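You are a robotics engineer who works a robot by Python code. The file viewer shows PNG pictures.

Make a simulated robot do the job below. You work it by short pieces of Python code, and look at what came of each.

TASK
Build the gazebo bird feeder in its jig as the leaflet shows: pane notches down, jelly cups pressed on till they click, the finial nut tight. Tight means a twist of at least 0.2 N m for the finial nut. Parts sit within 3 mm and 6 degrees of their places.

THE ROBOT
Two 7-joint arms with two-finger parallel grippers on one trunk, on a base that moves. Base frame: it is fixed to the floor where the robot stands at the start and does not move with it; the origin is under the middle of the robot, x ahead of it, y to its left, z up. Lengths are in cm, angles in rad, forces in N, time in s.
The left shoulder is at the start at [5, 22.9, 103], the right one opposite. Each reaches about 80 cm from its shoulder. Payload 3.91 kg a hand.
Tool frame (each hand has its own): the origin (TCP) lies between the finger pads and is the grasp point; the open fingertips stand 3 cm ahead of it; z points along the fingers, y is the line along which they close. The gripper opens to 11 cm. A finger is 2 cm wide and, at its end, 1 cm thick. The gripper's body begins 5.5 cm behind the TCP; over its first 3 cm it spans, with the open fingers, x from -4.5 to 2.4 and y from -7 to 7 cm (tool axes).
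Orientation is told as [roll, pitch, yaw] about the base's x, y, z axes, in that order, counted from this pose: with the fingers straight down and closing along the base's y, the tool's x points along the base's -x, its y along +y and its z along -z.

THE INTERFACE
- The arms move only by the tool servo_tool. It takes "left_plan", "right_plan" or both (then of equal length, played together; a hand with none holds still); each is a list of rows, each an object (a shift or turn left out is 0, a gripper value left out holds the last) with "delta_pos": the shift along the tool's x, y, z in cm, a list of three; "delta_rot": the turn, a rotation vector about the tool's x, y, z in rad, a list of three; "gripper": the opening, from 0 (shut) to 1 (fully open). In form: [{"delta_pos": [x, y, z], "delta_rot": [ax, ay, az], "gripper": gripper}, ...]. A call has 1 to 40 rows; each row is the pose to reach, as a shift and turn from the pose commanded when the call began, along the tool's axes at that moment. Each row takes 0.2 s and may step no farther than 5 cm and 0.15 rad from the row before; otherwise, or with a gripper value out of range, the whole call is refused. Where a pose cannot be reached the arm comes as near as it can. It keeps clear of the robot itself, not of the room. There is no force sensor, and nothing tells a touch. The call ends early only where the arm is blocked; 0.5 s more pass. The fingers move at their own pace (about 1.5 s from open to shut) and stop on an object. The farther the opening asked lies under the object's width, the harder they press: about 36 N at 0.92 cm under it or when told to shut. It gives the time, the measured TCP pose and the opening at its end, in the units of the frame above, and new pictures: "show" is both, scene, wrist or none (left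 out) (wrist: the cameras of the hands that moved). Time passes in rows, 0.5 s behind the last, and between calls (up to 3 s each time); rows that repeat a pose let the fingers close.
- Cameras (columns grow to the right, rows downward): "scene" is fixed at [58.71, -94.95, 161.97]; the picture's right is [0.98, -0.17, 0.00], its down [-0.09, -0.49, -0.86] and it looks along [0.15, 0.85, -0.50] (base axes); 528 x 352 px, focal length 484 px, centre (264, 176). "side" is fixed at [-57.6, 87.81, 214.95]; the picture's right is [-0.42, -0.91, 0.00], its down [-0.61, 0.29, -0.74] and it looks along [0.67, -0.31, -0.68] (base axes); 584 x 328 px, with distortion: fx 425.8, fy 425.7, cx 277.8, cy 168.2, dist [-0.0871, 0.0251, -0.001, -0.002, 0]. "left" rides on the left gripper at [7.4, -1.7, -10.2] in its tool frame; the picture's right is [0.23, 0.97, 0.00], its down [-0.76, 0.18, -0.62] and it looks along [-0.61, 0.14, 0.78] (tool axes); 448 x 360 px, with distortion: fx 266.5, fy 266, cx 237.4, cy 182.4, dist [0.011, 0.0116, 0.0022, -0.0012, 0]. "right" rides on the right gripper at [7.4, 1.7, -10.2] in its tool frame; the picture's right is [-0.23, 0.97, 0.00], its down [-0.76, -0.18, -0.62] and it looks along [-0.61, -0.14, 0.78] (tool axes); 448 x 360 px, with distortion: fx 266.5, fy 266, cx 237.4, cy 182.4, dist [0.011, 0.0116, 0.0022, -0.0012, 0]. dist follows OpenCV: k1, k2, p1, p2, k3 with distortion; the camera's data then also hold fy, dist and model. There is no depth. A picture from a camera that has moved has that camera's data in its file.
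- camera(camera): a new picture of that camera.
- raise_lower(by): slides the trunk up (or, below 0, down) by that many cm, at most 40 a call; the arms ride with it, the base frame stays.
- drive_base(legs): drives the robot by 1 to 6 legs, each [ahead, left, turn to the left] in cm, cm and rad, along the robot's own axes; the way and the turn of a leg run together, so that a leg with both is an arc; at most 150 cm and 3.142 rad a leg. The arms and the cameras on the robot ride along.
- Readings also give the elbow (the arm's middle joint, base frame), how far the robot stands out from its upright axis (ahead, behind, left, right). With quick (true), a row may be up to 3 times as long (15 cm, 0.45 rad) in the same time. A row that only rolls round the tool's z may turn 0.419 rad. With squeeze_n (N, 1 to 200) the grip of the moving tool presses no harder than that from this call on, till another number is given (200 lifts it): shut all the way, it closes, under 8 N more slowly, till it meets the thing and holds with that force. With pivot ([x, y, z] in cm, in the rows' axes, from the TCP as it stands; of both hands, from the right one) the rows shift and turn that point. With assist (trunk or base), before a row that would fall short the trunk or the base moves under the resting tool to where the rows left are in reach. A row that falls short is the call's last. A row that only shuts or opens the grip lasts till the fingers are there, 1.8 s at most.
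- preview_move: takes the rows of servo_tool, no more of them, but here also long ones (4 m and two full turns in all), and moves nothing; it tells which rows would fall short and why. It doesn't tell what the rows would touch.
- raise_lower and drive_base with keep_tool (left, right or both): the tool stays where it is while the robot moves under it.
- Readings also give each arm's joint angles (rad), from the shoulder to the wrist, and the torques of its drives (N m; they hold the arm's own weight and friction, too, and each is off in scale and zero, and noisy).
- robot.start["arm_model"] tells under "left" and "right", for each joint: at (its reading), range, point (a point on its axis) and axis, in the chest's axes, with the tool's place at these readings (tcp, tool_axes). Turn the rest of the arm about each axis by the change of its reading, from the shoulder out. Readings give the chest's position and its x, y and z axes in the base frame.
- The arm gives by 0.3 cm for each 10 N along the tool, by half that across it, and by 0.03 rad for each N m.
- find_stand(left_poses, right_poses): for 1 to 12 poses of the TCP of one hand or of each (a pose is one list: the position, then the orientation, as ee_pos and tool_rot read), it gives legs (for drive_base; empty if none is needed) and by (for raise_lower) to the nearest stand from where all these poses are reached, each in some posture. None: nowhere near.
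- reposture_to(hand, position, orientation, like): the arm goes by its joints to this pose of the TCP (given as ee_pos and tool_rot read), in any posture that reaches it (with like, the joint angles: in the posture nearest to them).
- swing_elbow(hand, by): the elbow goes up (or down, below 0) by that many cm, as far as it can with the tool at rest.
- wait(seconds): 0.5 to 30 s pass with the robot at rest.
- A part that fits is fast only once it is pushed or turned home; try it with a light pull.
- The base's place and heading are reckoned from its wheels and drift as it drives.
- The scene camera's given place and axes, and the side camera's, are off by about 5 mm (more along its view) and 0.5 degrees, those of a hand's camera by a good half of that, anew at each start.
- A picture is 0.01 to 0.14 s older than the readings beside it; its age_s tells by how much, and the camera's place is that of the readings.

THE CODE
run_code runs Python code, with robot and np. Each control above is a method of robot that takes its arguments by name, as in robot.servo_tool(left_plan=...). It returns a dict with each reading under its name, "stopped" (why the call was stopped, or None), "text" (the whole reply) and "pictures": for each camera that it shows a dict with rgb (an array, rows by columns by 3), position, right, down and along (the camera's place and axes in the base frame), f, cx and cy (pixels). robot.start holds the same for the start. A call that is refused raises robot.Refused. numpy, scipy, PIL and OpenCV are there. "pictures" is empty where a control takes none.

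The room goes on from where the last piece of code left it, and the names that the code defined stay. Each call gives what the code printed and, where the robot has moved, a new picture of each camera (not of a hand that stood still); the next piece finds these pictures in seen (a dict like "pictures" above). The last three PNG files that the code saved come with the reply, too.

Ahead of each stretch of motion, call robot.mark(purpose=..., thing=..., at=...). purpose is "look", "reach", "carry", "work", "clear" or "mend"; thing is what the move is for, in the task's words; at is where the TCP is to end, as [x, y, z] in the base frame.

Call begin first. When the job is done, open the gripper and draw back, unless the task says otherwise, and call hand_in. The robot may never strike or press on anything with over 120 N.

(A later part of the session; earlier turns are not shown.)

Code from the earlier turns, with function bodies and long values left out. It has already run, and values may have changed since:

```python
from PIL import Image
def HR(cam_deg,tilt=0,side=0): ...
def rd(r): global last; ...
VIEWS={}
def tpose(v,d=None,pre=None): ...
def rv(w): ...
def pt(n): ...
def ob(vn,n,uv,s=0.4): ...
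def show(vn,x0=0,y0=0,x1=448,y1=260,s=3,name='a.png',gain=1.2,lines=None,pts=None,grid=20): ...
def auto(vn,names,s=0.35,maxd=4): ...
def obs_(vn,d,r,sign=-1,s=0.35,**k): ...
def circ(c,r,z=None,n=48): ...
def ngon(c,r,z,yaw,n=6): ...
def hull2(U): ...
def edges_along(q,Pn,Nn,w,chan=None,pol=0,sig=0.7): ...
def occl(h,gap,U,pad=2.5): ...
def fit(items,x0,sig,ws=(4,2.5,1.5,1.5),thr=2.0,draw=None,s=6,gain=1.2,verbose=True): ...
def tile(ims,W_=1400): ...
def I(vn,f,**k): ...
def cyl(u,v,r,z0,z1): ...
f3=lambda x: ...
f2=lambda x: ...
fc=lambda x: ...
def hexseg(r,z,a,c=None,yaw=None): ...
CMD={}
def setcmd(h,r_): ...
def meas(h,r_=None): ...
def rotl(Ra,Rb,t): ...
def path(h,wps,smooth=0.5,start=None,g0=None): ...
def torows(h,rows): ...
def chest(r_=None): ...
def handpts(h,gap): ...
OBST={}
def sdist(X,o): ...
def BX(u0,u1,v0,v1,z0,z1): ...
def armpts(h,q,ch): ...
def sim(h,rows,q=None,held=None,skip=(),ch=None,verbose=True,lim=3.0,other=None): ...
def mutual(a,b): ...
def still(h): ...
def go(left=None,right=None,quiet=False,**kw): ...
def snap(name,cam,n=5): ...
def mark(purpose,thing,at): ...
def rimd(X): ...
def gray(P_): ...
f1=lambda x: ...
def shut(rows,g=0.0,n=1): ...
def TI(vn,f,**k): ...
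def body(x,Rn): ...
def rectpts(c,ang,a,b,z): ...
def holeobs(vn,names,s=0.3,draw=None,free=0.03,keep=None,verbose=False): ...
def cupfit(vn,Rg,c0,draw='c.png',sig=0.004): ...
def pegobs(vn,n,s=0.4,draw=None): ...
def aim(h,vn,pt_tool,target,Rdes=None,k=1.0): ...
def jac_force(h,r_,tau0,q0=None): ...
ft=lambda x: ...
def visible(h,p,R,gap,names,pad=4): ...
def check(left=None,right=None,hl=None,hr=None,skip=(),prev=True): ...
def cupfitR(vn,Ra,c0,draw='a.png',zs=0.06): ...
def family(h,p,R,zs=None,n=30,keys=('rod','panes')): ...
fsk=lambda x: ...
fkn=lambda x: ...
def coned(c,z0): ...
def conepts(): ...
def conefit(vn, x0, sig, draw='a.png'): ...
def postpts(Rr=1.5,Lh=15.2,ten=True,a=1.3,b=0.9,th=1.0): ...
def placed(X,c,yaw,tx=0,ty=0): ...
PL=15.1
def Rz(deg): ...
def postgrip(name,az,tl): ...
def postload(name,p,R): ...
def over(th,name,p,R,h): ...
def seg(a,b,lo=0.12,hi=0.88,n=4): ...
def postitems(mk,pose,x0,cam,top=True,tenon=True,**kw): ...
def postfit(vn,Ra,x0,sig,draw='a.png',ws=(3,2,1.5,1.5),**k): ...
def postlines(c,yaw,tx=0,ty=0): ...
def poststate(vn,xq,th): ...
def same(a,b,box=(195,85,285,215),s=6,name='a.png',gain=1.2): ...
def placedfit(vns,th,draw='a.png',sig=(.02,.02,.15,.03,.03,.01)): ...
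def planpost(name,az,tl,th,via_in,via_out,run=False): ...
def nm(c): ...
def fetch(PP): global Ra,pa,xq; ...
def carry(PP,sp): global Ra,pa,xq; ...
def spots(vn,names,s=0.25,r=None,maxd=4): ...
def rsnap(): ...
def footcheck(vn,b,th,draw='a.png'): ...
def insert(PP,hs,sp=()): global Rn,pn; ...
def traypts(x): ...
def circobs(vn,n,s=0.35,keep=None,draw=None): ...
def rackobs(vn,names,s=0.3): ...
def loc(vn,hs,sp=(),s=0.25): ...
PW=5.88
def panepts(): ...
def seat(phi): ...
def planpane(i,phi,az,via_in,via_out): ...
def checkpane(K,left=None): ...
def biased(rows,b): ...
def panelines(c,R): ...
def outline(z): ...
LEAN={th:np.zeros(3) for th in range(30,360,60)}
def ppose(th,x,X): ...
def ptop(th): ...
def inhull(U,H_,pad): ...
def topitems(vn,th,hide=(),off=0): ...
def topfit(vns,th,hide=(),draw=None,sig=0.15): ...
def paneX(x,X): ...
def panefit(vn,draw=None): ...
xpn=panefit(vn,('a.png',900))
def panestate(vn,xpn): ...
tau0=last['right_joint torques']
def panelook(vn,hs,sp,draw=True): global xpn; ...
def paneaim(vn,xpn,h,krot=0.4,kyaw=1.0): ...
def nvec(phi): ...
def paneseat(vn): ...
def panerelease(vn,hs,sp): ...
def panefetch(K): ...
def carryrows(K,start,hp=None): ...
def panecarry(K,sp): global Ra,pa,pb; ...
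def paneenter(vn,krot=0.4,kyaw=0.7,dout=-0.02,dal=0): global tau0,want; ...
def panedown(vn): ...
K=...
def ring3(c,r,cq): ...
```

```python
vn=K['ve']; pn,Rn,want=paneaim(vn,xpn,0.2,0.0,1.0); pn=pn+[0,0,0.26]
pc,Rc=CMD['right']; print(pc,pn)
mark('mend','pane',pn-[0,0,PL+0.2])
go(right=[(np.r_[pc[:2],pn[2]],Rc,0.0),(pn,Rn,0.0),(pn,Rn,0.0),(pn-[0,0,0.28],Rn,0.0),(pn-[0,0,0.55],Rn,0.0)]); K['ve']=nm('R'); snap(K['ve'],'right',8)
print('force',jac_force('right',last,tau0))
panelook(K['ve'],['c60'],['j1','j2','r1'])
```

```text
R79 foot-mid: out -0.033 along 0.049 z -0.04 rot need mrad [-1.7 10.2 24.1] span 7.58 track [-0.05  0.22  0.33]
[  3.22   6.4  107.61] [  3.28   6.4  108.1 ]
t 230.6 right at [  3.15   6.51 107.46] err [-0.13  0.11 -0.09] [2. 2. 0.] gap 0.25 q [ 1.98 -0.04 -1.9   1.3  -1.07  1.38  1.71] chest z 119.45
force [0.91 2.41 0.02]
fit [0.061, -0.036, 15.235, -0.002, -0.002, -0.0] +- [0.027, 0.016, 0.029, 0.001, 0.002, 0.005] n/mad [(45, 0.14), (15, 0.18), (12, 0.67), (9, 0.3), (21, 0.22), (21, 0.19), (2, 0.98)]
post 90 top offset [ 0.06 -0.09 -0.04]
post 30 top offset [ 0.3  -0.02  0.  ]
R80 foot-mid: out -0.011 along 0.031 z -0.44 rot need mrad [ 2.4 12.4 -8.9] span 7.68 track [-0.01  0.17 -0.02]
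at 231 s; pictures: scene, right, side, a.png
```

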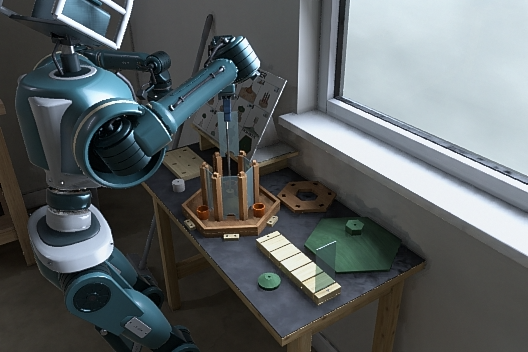

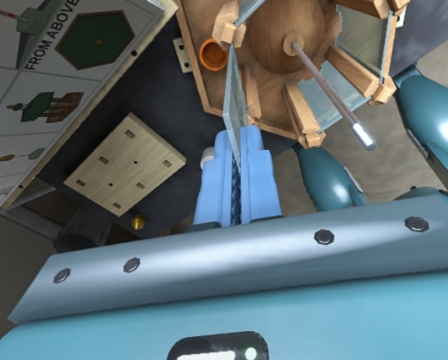

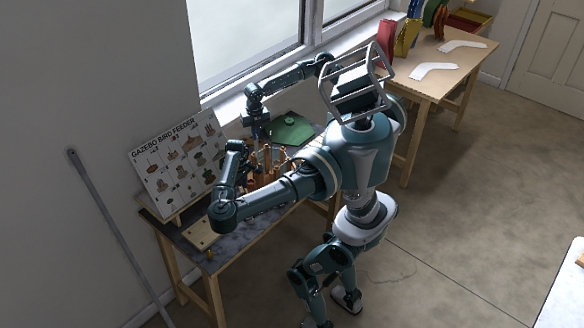

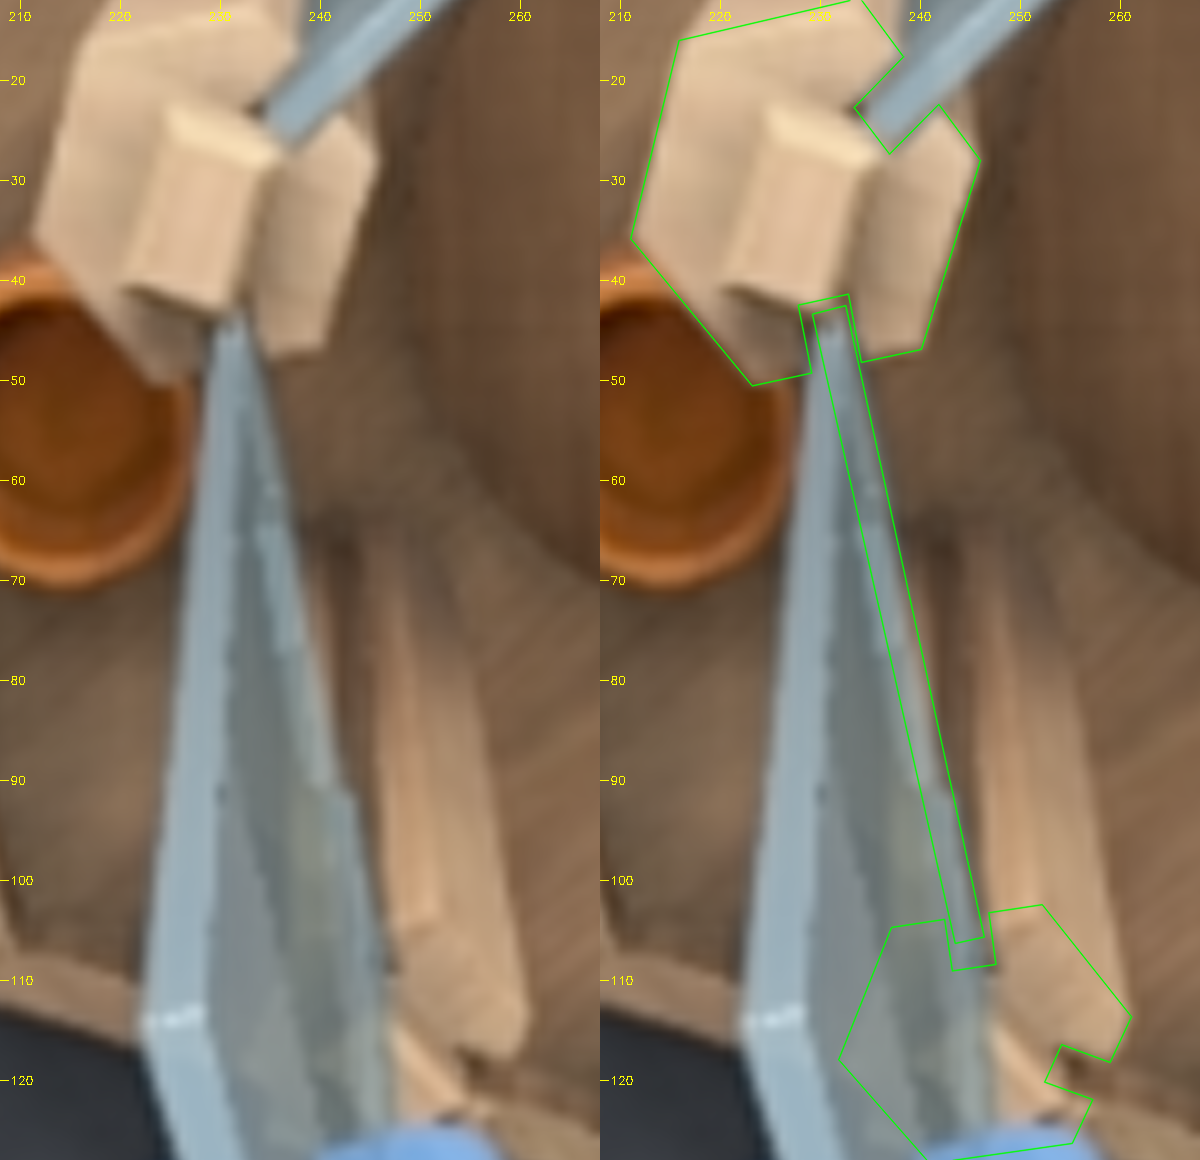

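```python
def panedown(vn):
    p,R=tpose(VIEWS[vn]); pc,Rc=CMD['right']; E=paneX(xpn,np.array([[PW/2,0,0],[-PW/2,0,0]]))@R.T; ex=E[0]-E[1]; t=np.cross([0,0,1],nvec(K['phi'])); t*=np.sign(t@ex)
    dy=np.arctan2(np.cross(ex,t)[2],ex@t); Rn=rv([0,0,dy])@Rc
    pf=paneseat(vn); print(pf,pc,'yaw back',dy)
    mark('carry','pane',pf)
    go(right=path('right',[(pf+[0,0,0.6],Rn,dict(v=7)),(pf-[0,0,0.2],None,dict(v=2))],g0=0)); K['vs']=nm('R'); snap(K['vs'],'right',6)
    print('force',jac_force('right',last,tau0))
    al=['c60','c180','c300','knob','k1','k2','cap','cupola','sh1','r1']+['j%d'%i for i in range(1,9)]+['g%d'%a for a in range(30,360,60)]
    vis=visible('right',*tpose(VIEWS[K['vs']]),0.3,al); print(vis); p,R=tpose(VIEWS[K['vs']]); print('foot - seat',p+R@np.array(xpn[:3])-seat(K['phi'])); show(K['vs'],name='b.png',pts=[pt(n) for n in vis])
panedown(K['ve'])
```

```text
[ 3.14  6.45 92.9 ] [  3.28   6.4  107.55] yaw back -0.03277114056887599
t 233.7 right at [ 3.    6.43 92.87] err [-0.14 -0.02  0.17] [-1.  2. -2.] gap 0.25 q [ 1.75 -0.1  -2.07  1.3  -1.23  1.14  1.8 ] chest z 119.47
force [-4.34  1.27 -4.23]
{'c60': [199, 97], 'c180': [368, 146], 'knob': [322, 83], 'sh1': [68, 107], 'r1': [108, 225], 'j1': [164, 106], 'j2': [154, 83]}
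foot - seat [-0.09 -0.23  0.03]
at 234 s; pictures: scene, right, side, b.png
```

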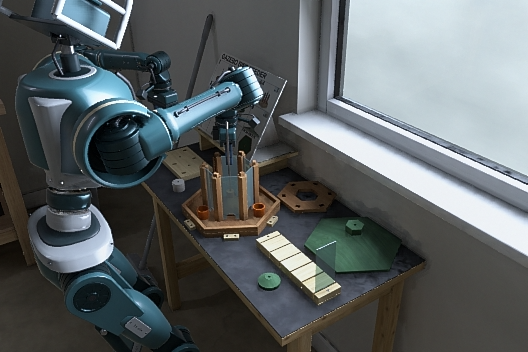

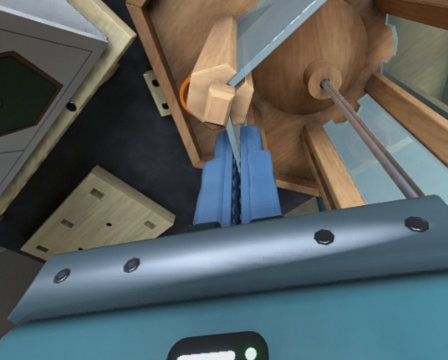

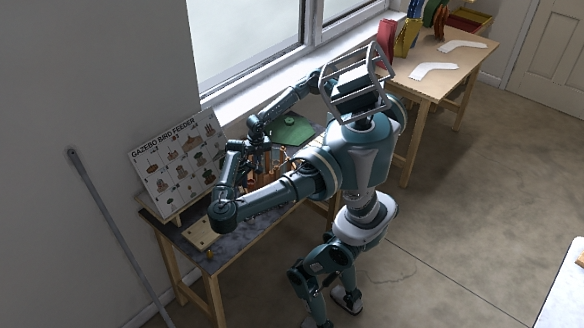

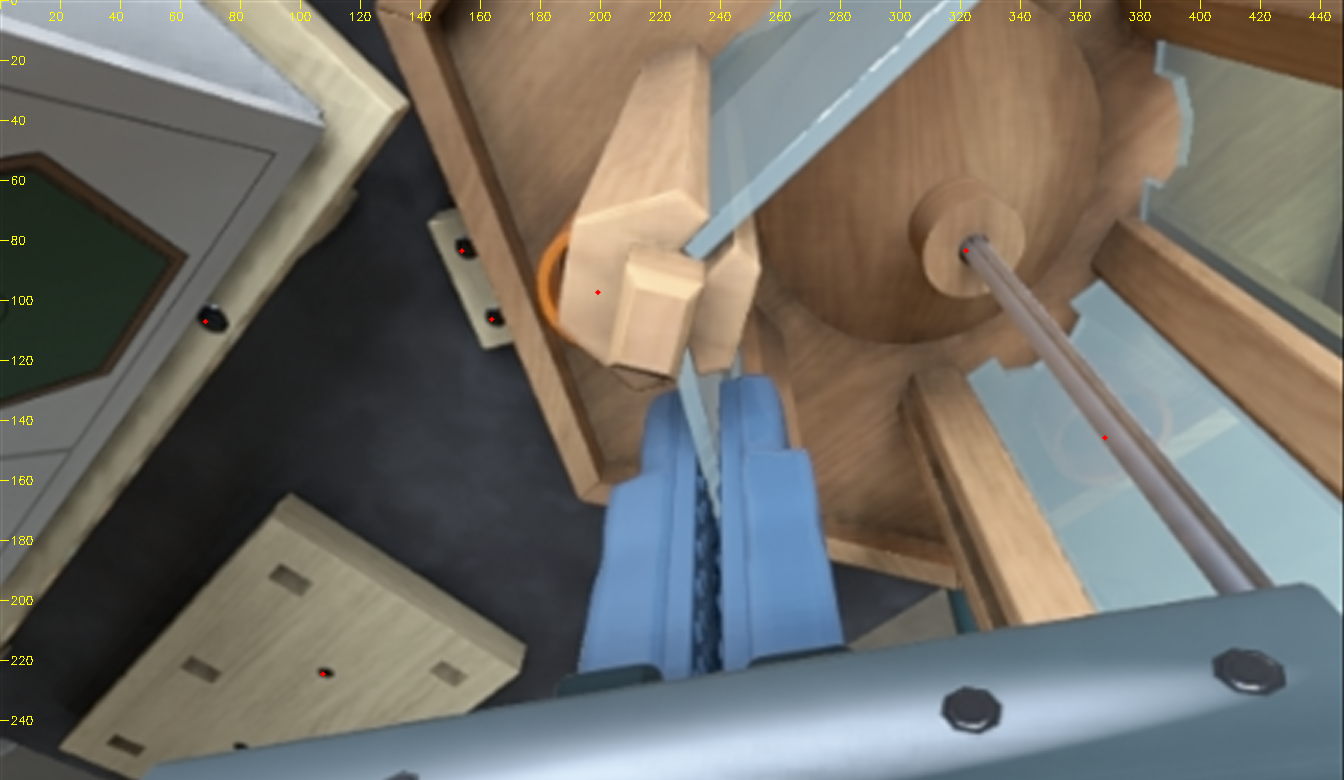

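```python
panerelease(K['vs'],['knob'],['j1','j2','r1'])
pc=CMD['right'][0]
K=planpane(5,120,30,[(pc+[0,0,6],None,dict(v=12)),((8.5,4,101),HR(-30,0)),((9.5,-8,101.5),HR(-20,0)),((4,-32,100.5),HR(-5,0))],lambda hp,Rh:[((-4,-33,108),HR(5,0)),((-8.5,-11,111.5),HR(15,0)),((-7.7,2,112),HR(25,0)),(hp+[-1.2,-0.7,2.2],Rh)])
checkpane(K)
```

```text
foot - seat [-0.03 -0.1   0.02]
right 23 rows; ik err 0.01@0 margin(joint,row) (0.32, 3, 22) q [ 1.88  1.26 -2.24  1.68 -1.51  1.19  0.38] elbow [-27. -53. 122.] 
   near: {'rod/hand': (0.6, 0), 'rod/arm': (2.9, 0), 'P30/hand': (1.2, 2), 'P90/hand': (1.5, 1), 'K0/hand': (3.0, 1), 'K60/hand': (0.6, 1), 'k5/hand': (0.5, 22)}
   arms apart (13.5, 2)
   preview every row is in reach
right 23 rows; ik err 0.01@1 margin(joint,row) (0.36, 4, 11) q [ 2.04  0.02 -1.8   1.55 -1.09  1.39  0.91] elbow [ -9. -22. 133.] 
   near: {'P210/load': (2.9, 15), 'P150/load': (0.5, 22), 'P90/load': (0.5, 22), 'K180/load': (2.2, 22), 'K60/load': (2.2, 22)}
   arms apart (11.6, 22)
right 7 rows; ik err 0.01@0 margin(joint,row) (0.34, 2, 5) q [ 1.77 -0.06 -2.03  1.56 -1.34  1.11  0.99] elbow [ -7. -20. 125.] 
   near: {'rod/hand': (0.8, 3)}
   arms apart (10.7, 2)
at 235 s; pictures: scene, right, side
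```

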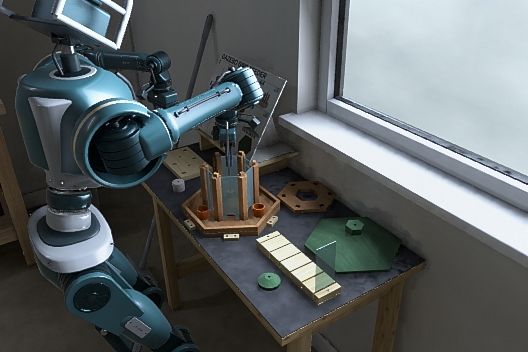

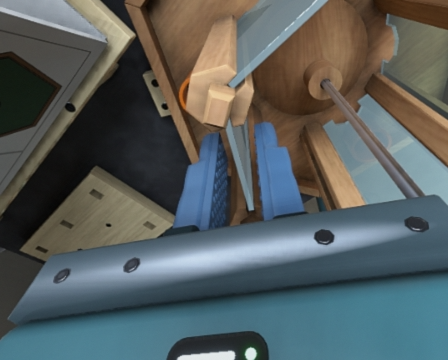

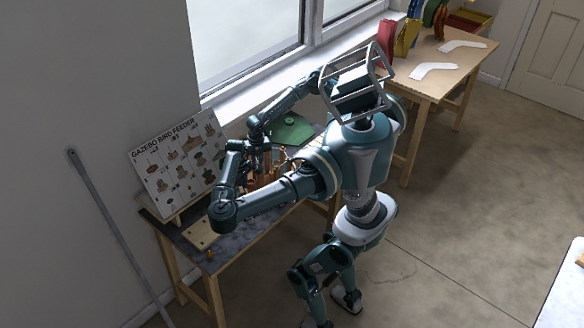

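```python
def rodclear(h,rows,gap=2):
    Hp=handpts(h,gap); return [round(float(sdist(r[0]+Hp@r[1].T,OBST['rod']).min()),1) for r in rows]
K=planpane(5,120,30,[(pc+[0.1,0.2,6],None,dict(v=12)),((9,5,101),HR(-30,0)),((10.5,-8,101.5),HR(-25,0)),((4,-32,100.5),HR(-5,0))],lambda hp,Rh:[((-4,-33,108),HR(5,0)),((-9,-11,111.5),HR(15,0)),((-8,2,112),HR(25,0)),(hp+[-1.2,-0.7,2.2],Rh)])
print(rodclear('right',K['r1'])); print(rodclear('right',carryrows(K,(K['gp'],K['Rgp']))))
```

```text
[0.7, 0.7, 0.8, 1.2, 2.1, 3.8, 4.9, 7.0, 8.8, 11.3, 13.8, 16.7, 20.0, 23.5, 27.2, 31.0, 34.7, 37.8, 39.4, 39.7, 39.8, 39.9, 39.9]
[39.9, 39.9, 39.9, 39.8, 38.5, 36.0, 33.0, 30.1, 27.1, 23.8, 20.7, 17.9, 15.7, 13.1, 10.5, 8.5, 6.6, 4.8, 4.2, 4.3, 4.1, 4.1, 4.1]
at 235 s; pictures: none, as the robot has not moved
```

```python
panefetch(K)
```

```text
t 239.4 right at [  0.14 -44.44  91.7 ] err [ 0.07  0.04 -0.11] [-1.  2.  3.] gap 2.44 q [ 1.8   1.28 -2.14  1.68 -1.54  1.22  0.38] chest z 119.59
gap 0.22
at 241 s; pictures: scene, right, side, c.png
```

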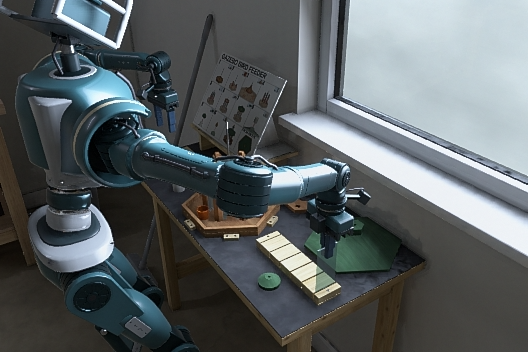

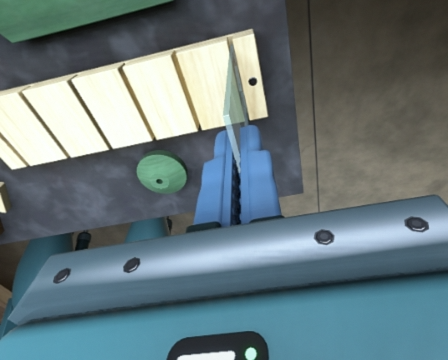

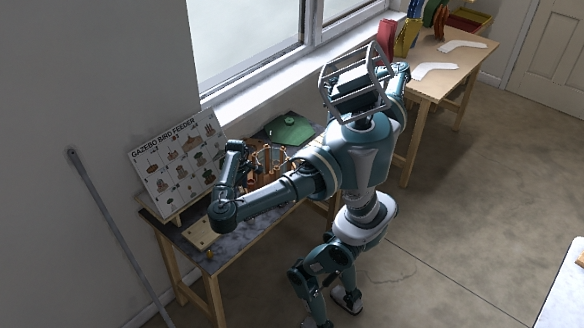

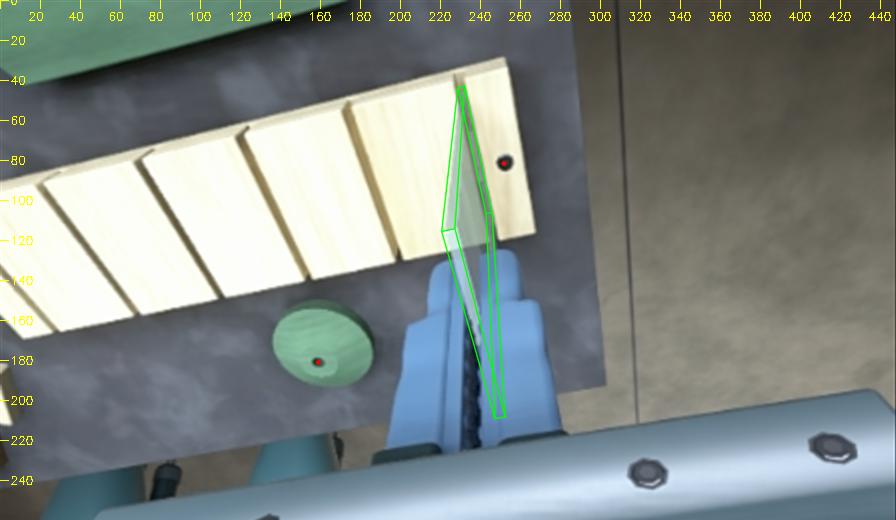

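```python
panecarry(K,['k2','cap'])
```

```text
track [-0.05  0.02 -0.06] foot in hand [ 0.06 -0.09 15.22] up [   -0.84     0.62 -1000.  ]
t 246.0 right at [ -3.49   6.53 109.42] err [-0.    0.02 -0.02] [ 1.  0. -2.] gap 0.22 q [ 1.99  0.03 -1.74  1.56 -1.15  1.43  0.94] chest z 119.54
{'c180': [260, 102], 'c300': [366, 10], 'knob': [289, 36], 'k1': [412, 70], 'cupola': [114, 40], 'j5': [391, 8], 'j7': [329, 105], 'j8': [342, 95]}
at 246 s; pictures: scene, right, side, b.png
```

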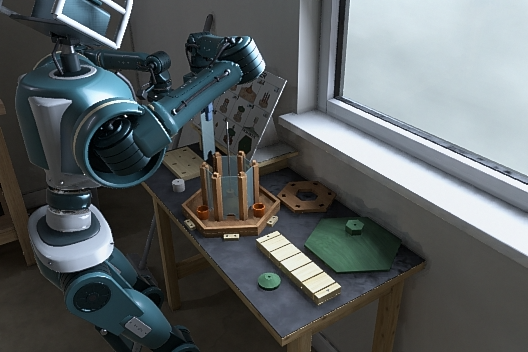

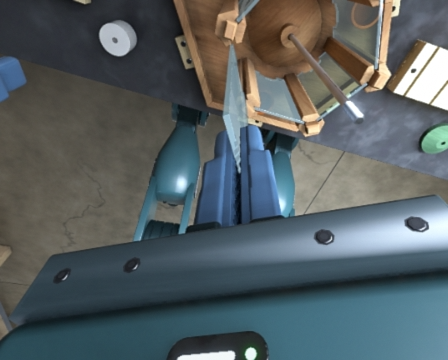

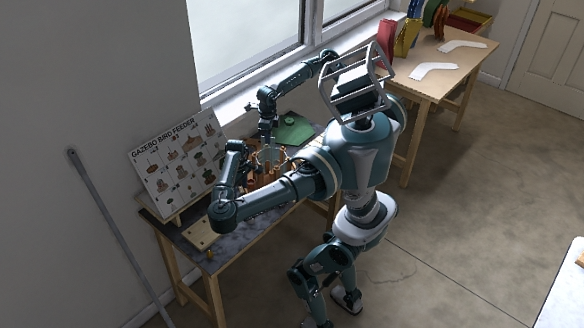

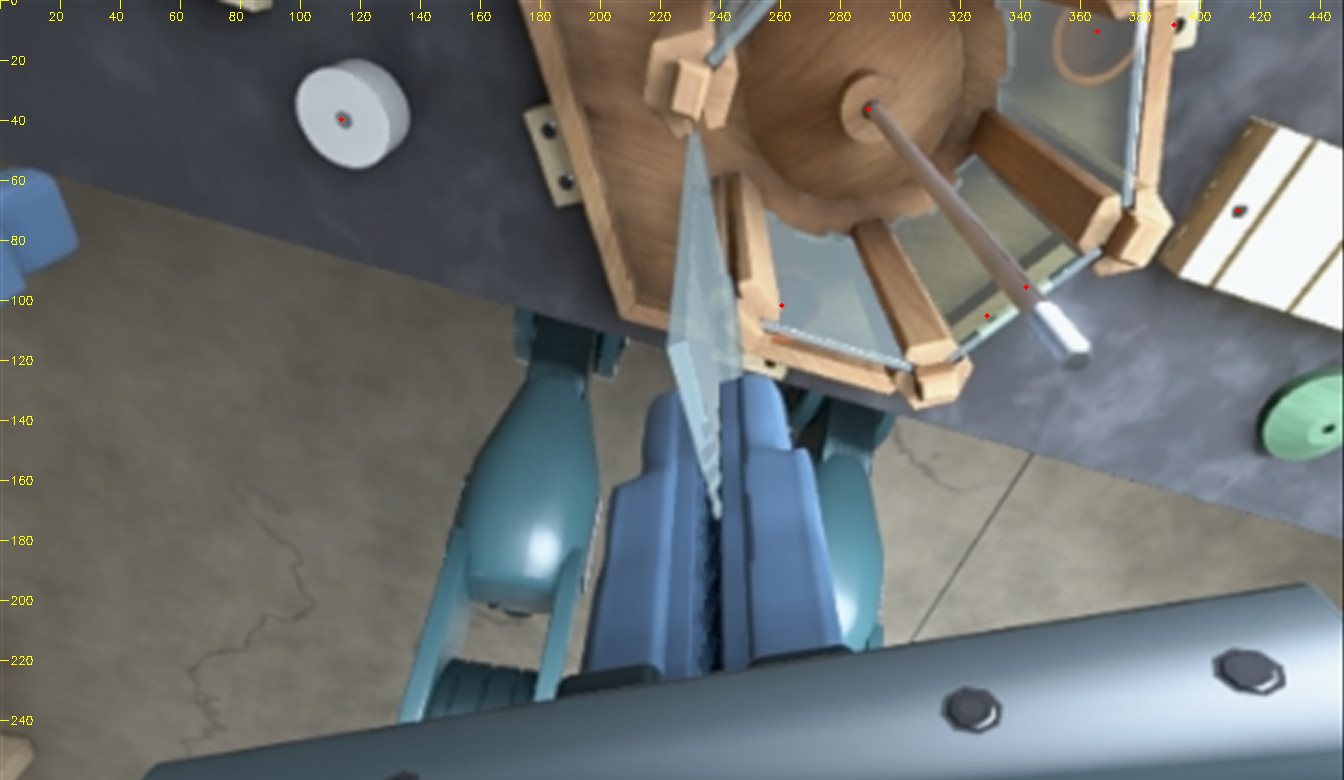

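```python
LEAN[90][2]=-0.01
panelook(K['vh'],['knob'],['cupola','k1'])
panelook(K['vh'],['knob'],['cupola','k1'])
print(xpn)
```

```text
fit [0.029, -0.037, 15.214, -0.002, -0.0, 0.001] +- [0.028, 0.014, 0.029, 0.001, 0.002, 0.004] n/mad [(45, 0.11), (15, 0.27), (13, 0.25), (10, 0.31), (21, 0.05), (19, 0.14), (3, 0.46)]
post 150 top offset [-0.09 -0.02 -0.  ]
post 90 top offset [-0.02 -0.07  0.  ]
R83 foot-mid: out 0.051 along 0.098 z 1.40 rot need mrad [ 1.  -3.9 -7. ] span 7.54 track [-0.02  0.04 -0.08]
fit [0.029, -0.037, 15.214, -0.002, -0.0, 0.001] +- [0.028, 0.014, 0.029, 0.001, 0.002, 0.004] n/mad [(45, 0.11), (15, 0.27), (13, 0.25), (10, 0.31), (21, 0.05), (19, 0.14), (3, 0.46)]
post 150 top offset [-0.14 -0.06 -0.01]
post 90 top offset [-0.02 -0.08  0.01]
R83 foot-mid: out 0.055 along 0.068 z 1.40 rot need mrad [ 2.3 -5.6 -6.9] span 7.59 track [-0.02  0.04 -0.08]
[ 0.03 -0.04 15.21 -0.   -0.    0.  ]
at 246 s; pictures: a.png
```

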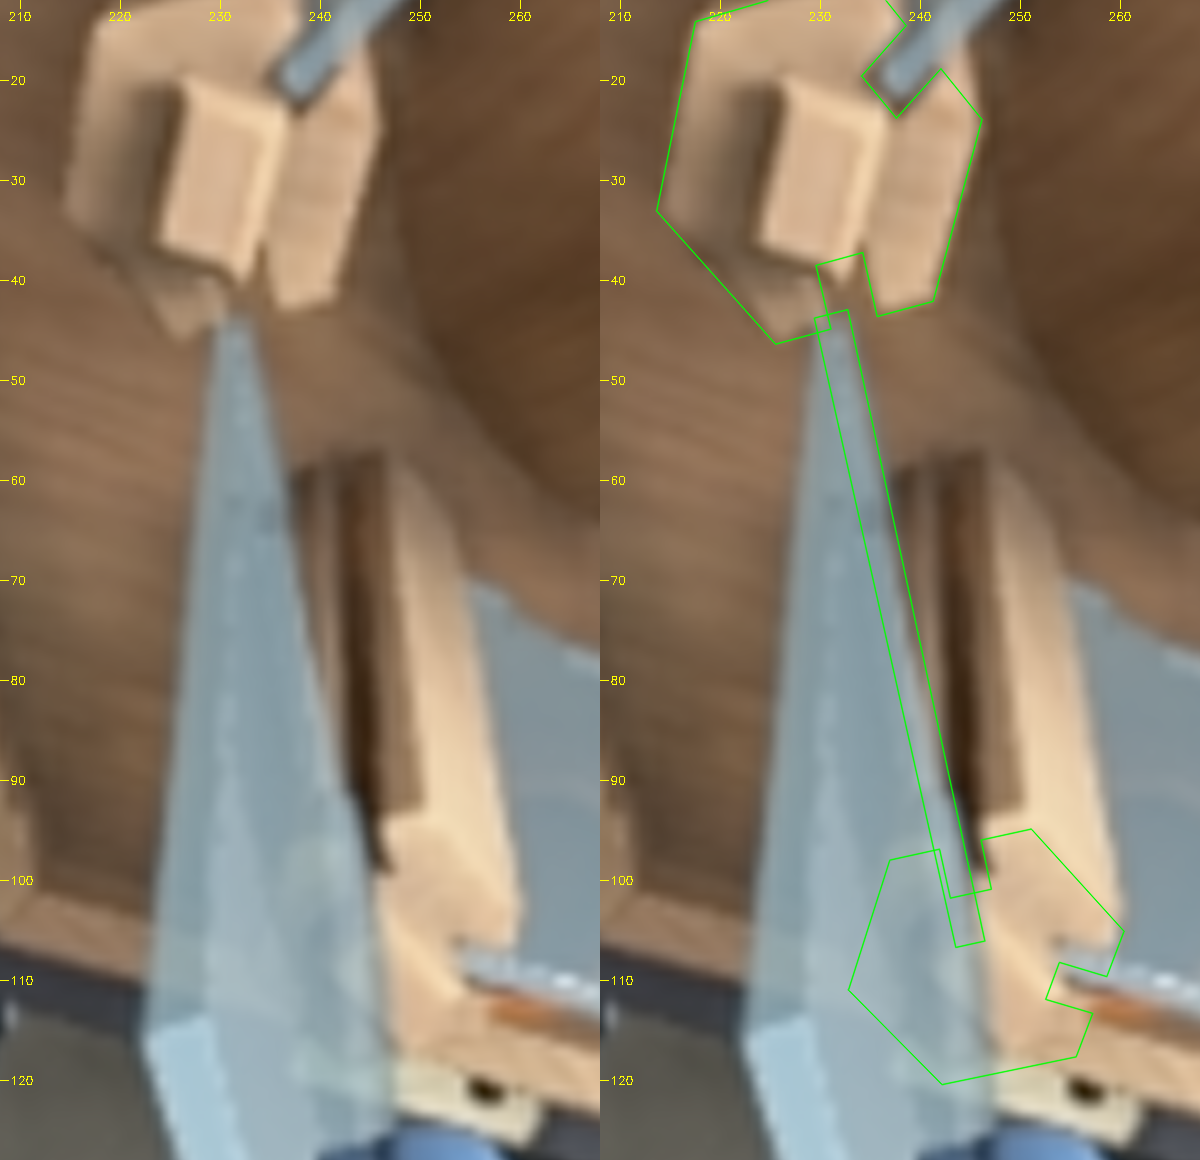

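```python
LEAN[150]=np.array([0.08,0.06,0.0])
vn=K['vh']; p,R=tpose(VIEWS[vn]); PX=p+paneX(xpn,panepts())@R.T
topfit([vn],150,[PX],draw='b.png'); panestate(vn,xpn)
Ls=[ppose(th,LEAN[th],outline(PL)) for th in (150,90)]+[p+paneX(xpn,rectpts((0,0),0,PW,.3,0))@R.T]
Image.fromarray(np.hstack([show(vn,208,12,268,128,9,None,pts=[],grid=10),show(vn,208,12,268,128,9,None,pts=[],grid=10,lines=Ls)])).save('a.png')
```

```text
post 150 top offset [-0.08 -0.02 -0.  ]
R83 foot-mid: out 0.054 along 0.099 z 1.40 rot need mrad [ 1.2 -3.8 -7.1] span 7.53 track [-0.02  0.04 -0.08]
at 246 s; pictures: b.png, a.png
```

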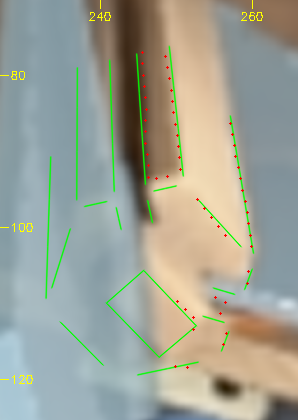

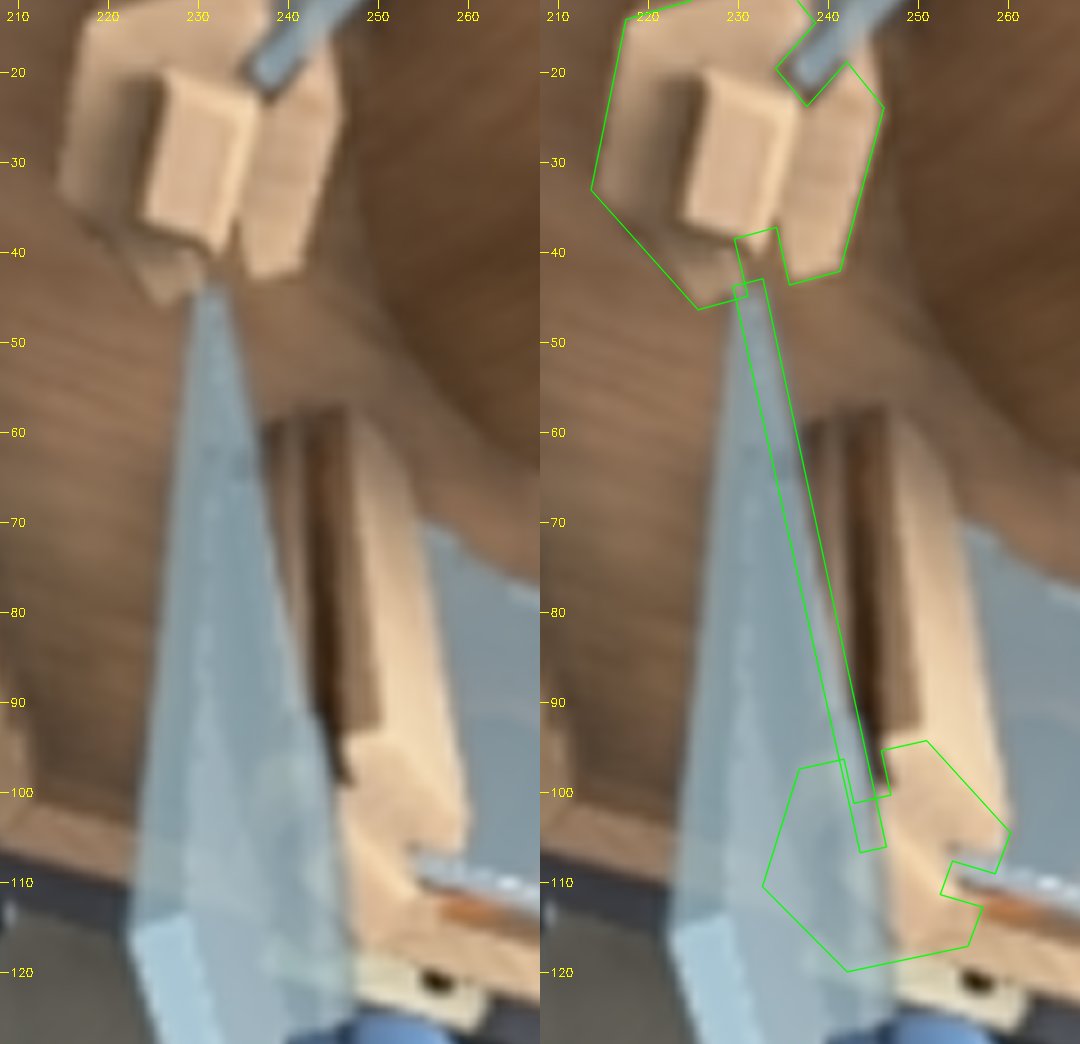

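```python
LEAN[150]=np.array([0.067,0.065,0.0])
paneenter(K['vh'],dout=-0.01,kyaw=0.7)
panelook(K['ve'],['knob'],['cupola','k1'])
```

```text
R83 foot-mid: out 0.052 along 0.186 z 1.40 rot need mrad [-1.8  1.1 -7.9] span 7.36 track [-0.02  0.04 -0.08]
t 247.6 right at [ -3.34   6.7  107.8 ] err [-0.05  0.13  0.06] [2. 0. 3.] gap 0.22 q [ 1.96  0.02 -1.77  1.57 -1.17  1.4   0.94] chest z 119.54
force [-0.23  1.06 -0.12]
fit [0.03, -0.043, 15.214, -0.002, -0.0, 0.003] +- [0.028, 0.014, 0.029, 0.001, 0.002, 0.004] n/mad [(45, 0.11), (14, 0.34), (12, 0.13), (9, 0.32), (21, 0.08), (19, 0.13), (3, 0.43)]
post 150 top offset [-0.02  0.03  0.  ]
post 90 top offset [0.14 0.04 0.01]
R84 foot-mid: out 0.031 along -0.015 z -0.15 rot need mrad [-4.9  3.2 -4.1] span 7.65 track [0.02 0.1  0.07]
at 248 s; pictures: scene, right, side, a.png
```

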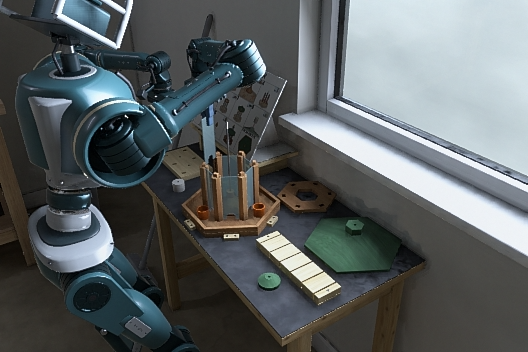

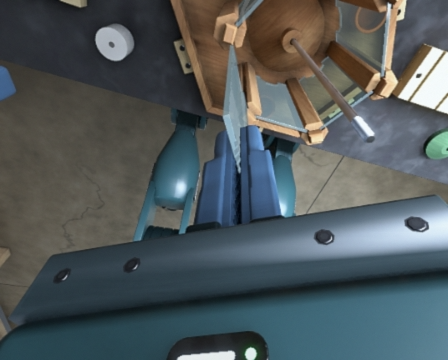

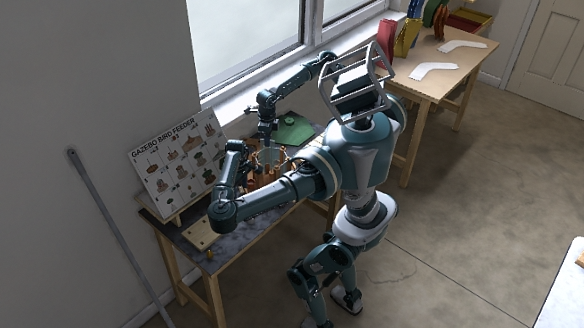

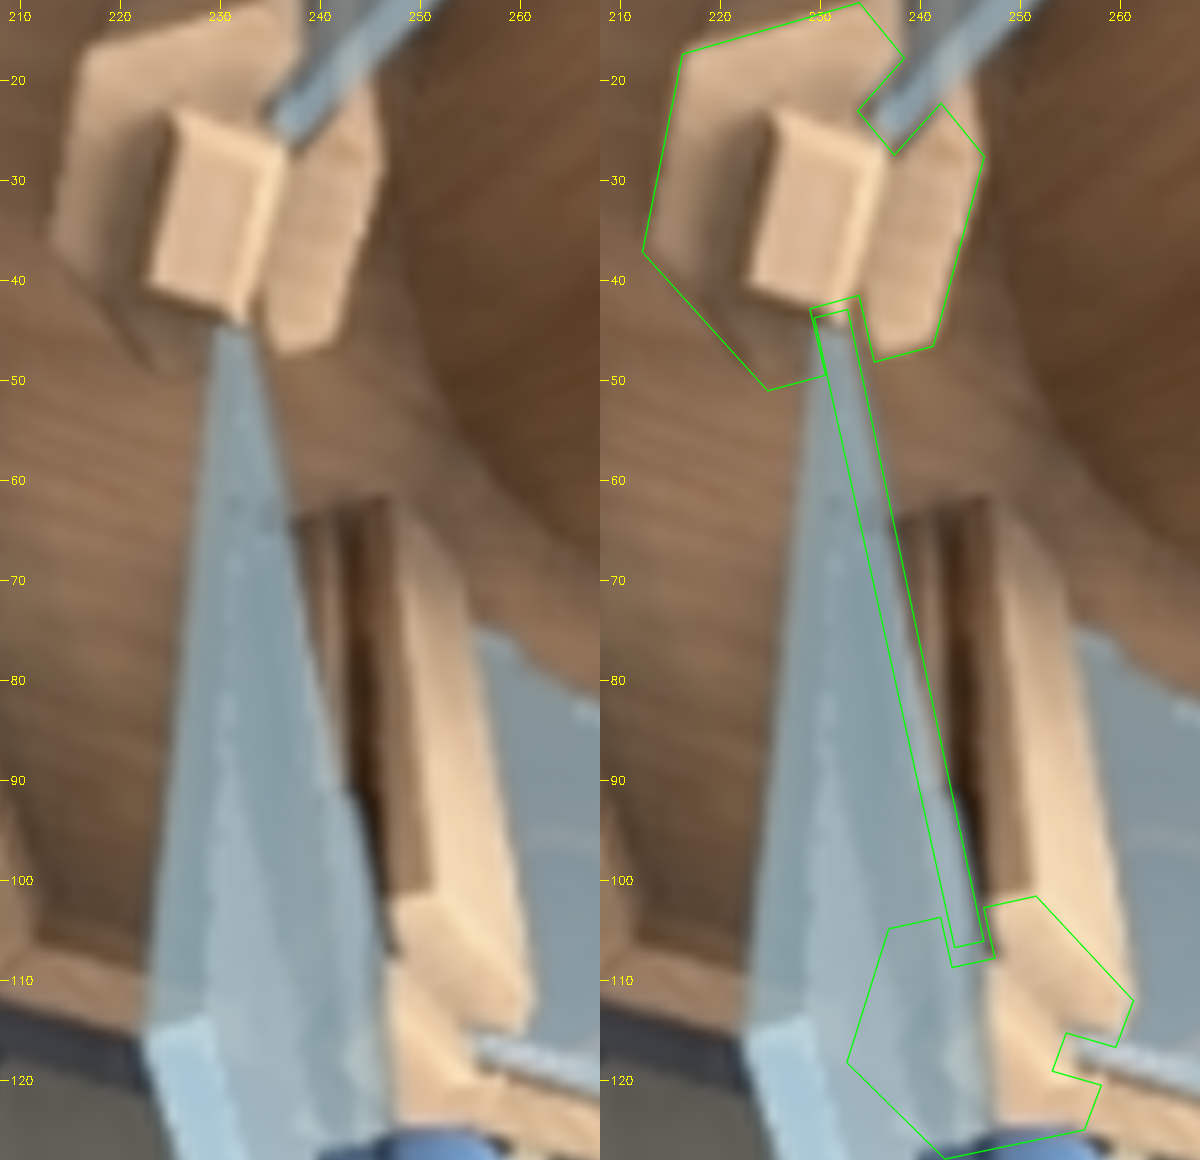

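```python
pc,Rc=CMD['right']; d=-0.015*nvec(120)+[0,0,-0.4]
go(right=[(pc+d,Rc,0.0)]); F=jac_force('right',last,tau0); print(F)
if F[2]>-3:
    K['ve']=nm('R'); snap(K['ve'],'right',6); loc(K['ve'],['knob'],['cupola','k1']); panedown(K['ve'])
```

```text
t 248.3 right at [ -3.34   6.73 107.36] err [-0.05  0.18  0.02] [2. 0. 3.] gap 0.22 q [ 1.96  0.02 -1.77  1.57 -1.18  1.4   0.95] chest z 119.54
[-0.25  0.59 -1.02]
[-3.33  6.49 92.79] [ -3.29   6.55 107.34] yaw back 0.004311884495150054
t 251.3 right at [-3.38  6.7  92.88] err [-0.04  0.21  0.29] [ 2.  0. -1.] gap 0.22 q [ 1.73 -0.04 -1.99  1.56 -1.4   1.15  1.01] chest z 119.77
force [-2.78  2.2  -8.23]
{'knob': [325, 82], 'cupola': [48, 79], 'j7': [367, 161], 'j8': [387, 149]}
foot - seat [-0.05 -0.01  0.04]
at 251 s; pictures: scene, right, side, b.png
```

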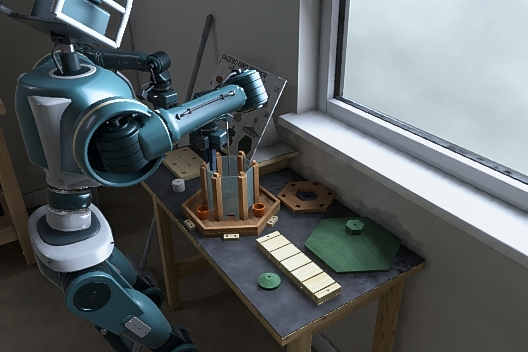

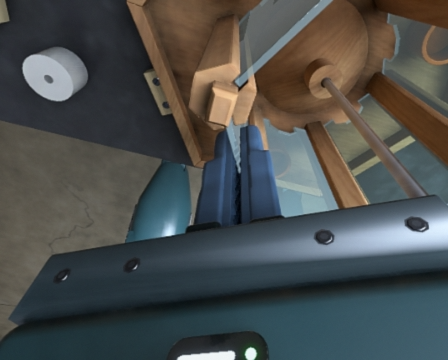

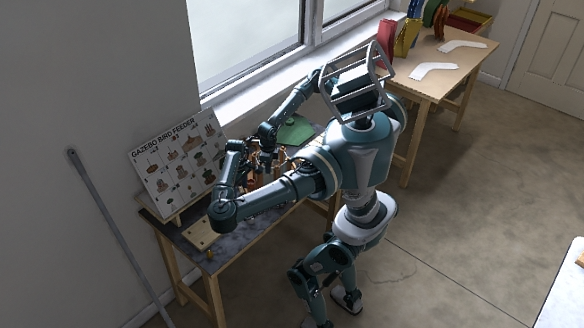

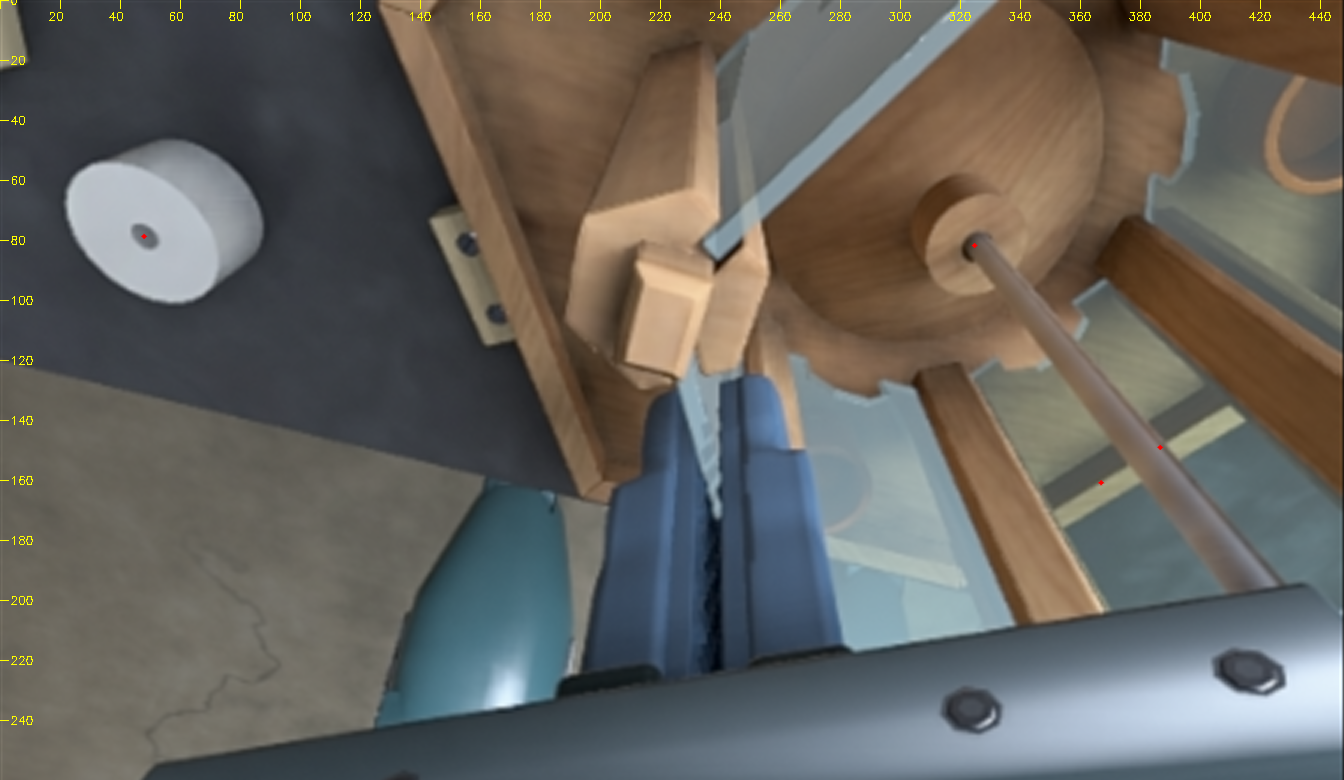

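```python
panerelease(K['vs'],['knob'],['cupola'])
for a in range(30,360,60): print(a,pt('g%d'%a))
print(np.mean([pt('g%d'%a) for a in range(30,360,60)],0))
print(OBST['ring'],OBST['wall'],OBST['sill'],OBST['roof'],OBST['roof2'],OBST['shelf'],OBST['leaflet'])
ims=[show(v,280,0,448,200,4,None,pts=[]) for v in ('R70','R72')]
Image.fromarray(tile(ims,1400)).save('a.png')
show('S20',270,165,350,225,12,'b.png',pts=[]);
```

```text
foot - seat [-0.05  0.03  0.02]
30 [29.57 -4.2  78.54]
90 [23.12 -0.44 78.49]
150 [16.61 -4.14 78.49]
210 [ 16.57 -11.62  78.47]
270 [ 23.03 -15.43  78.41]
330 [ 29.48 -11.68  78.6 ]
[23.06 -7.92 78.5 ]
('cyl', 23.2, -8, 9, 75, 78.3) ('box', array([ 47.,   0., 100.]), array([[1., 0., 0.],
       [0., 1., 0.],
       [0., 0., 1.]]), array([ 13., 100., 100.])) ('box', array([ 33. , -46. ,  96.5]), array([[1., 0., 0.],
       [0., 1., 0.],
       [0., 0., 1.]]), array([ 7. , 54. ,  2.5])) ('cyl', 19.2, -34.2, 13, 75, 79) ('cyl', 19.2, -34.2, 3, 75, 83.4) ('box', array([22.  , 32.75, 80.  ]), array([[1., 0., 0.],
       [0., 1., 0.],
       [0., 0., 1.]]), array([11.  , 23.25,  5.  ])) ('box', array([19.6, 34. , 98.5]), array([[ 0.87,  0.  ,  0.5 ],
       [ 0.  ,  1.  ,  0.  ],
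       [-0.5 ,  0.  ,  0.87]]), array([ 0.4, 21.5, 15.3]))
at 252 s; pictures: scene, right, side, a.png, b.png
```

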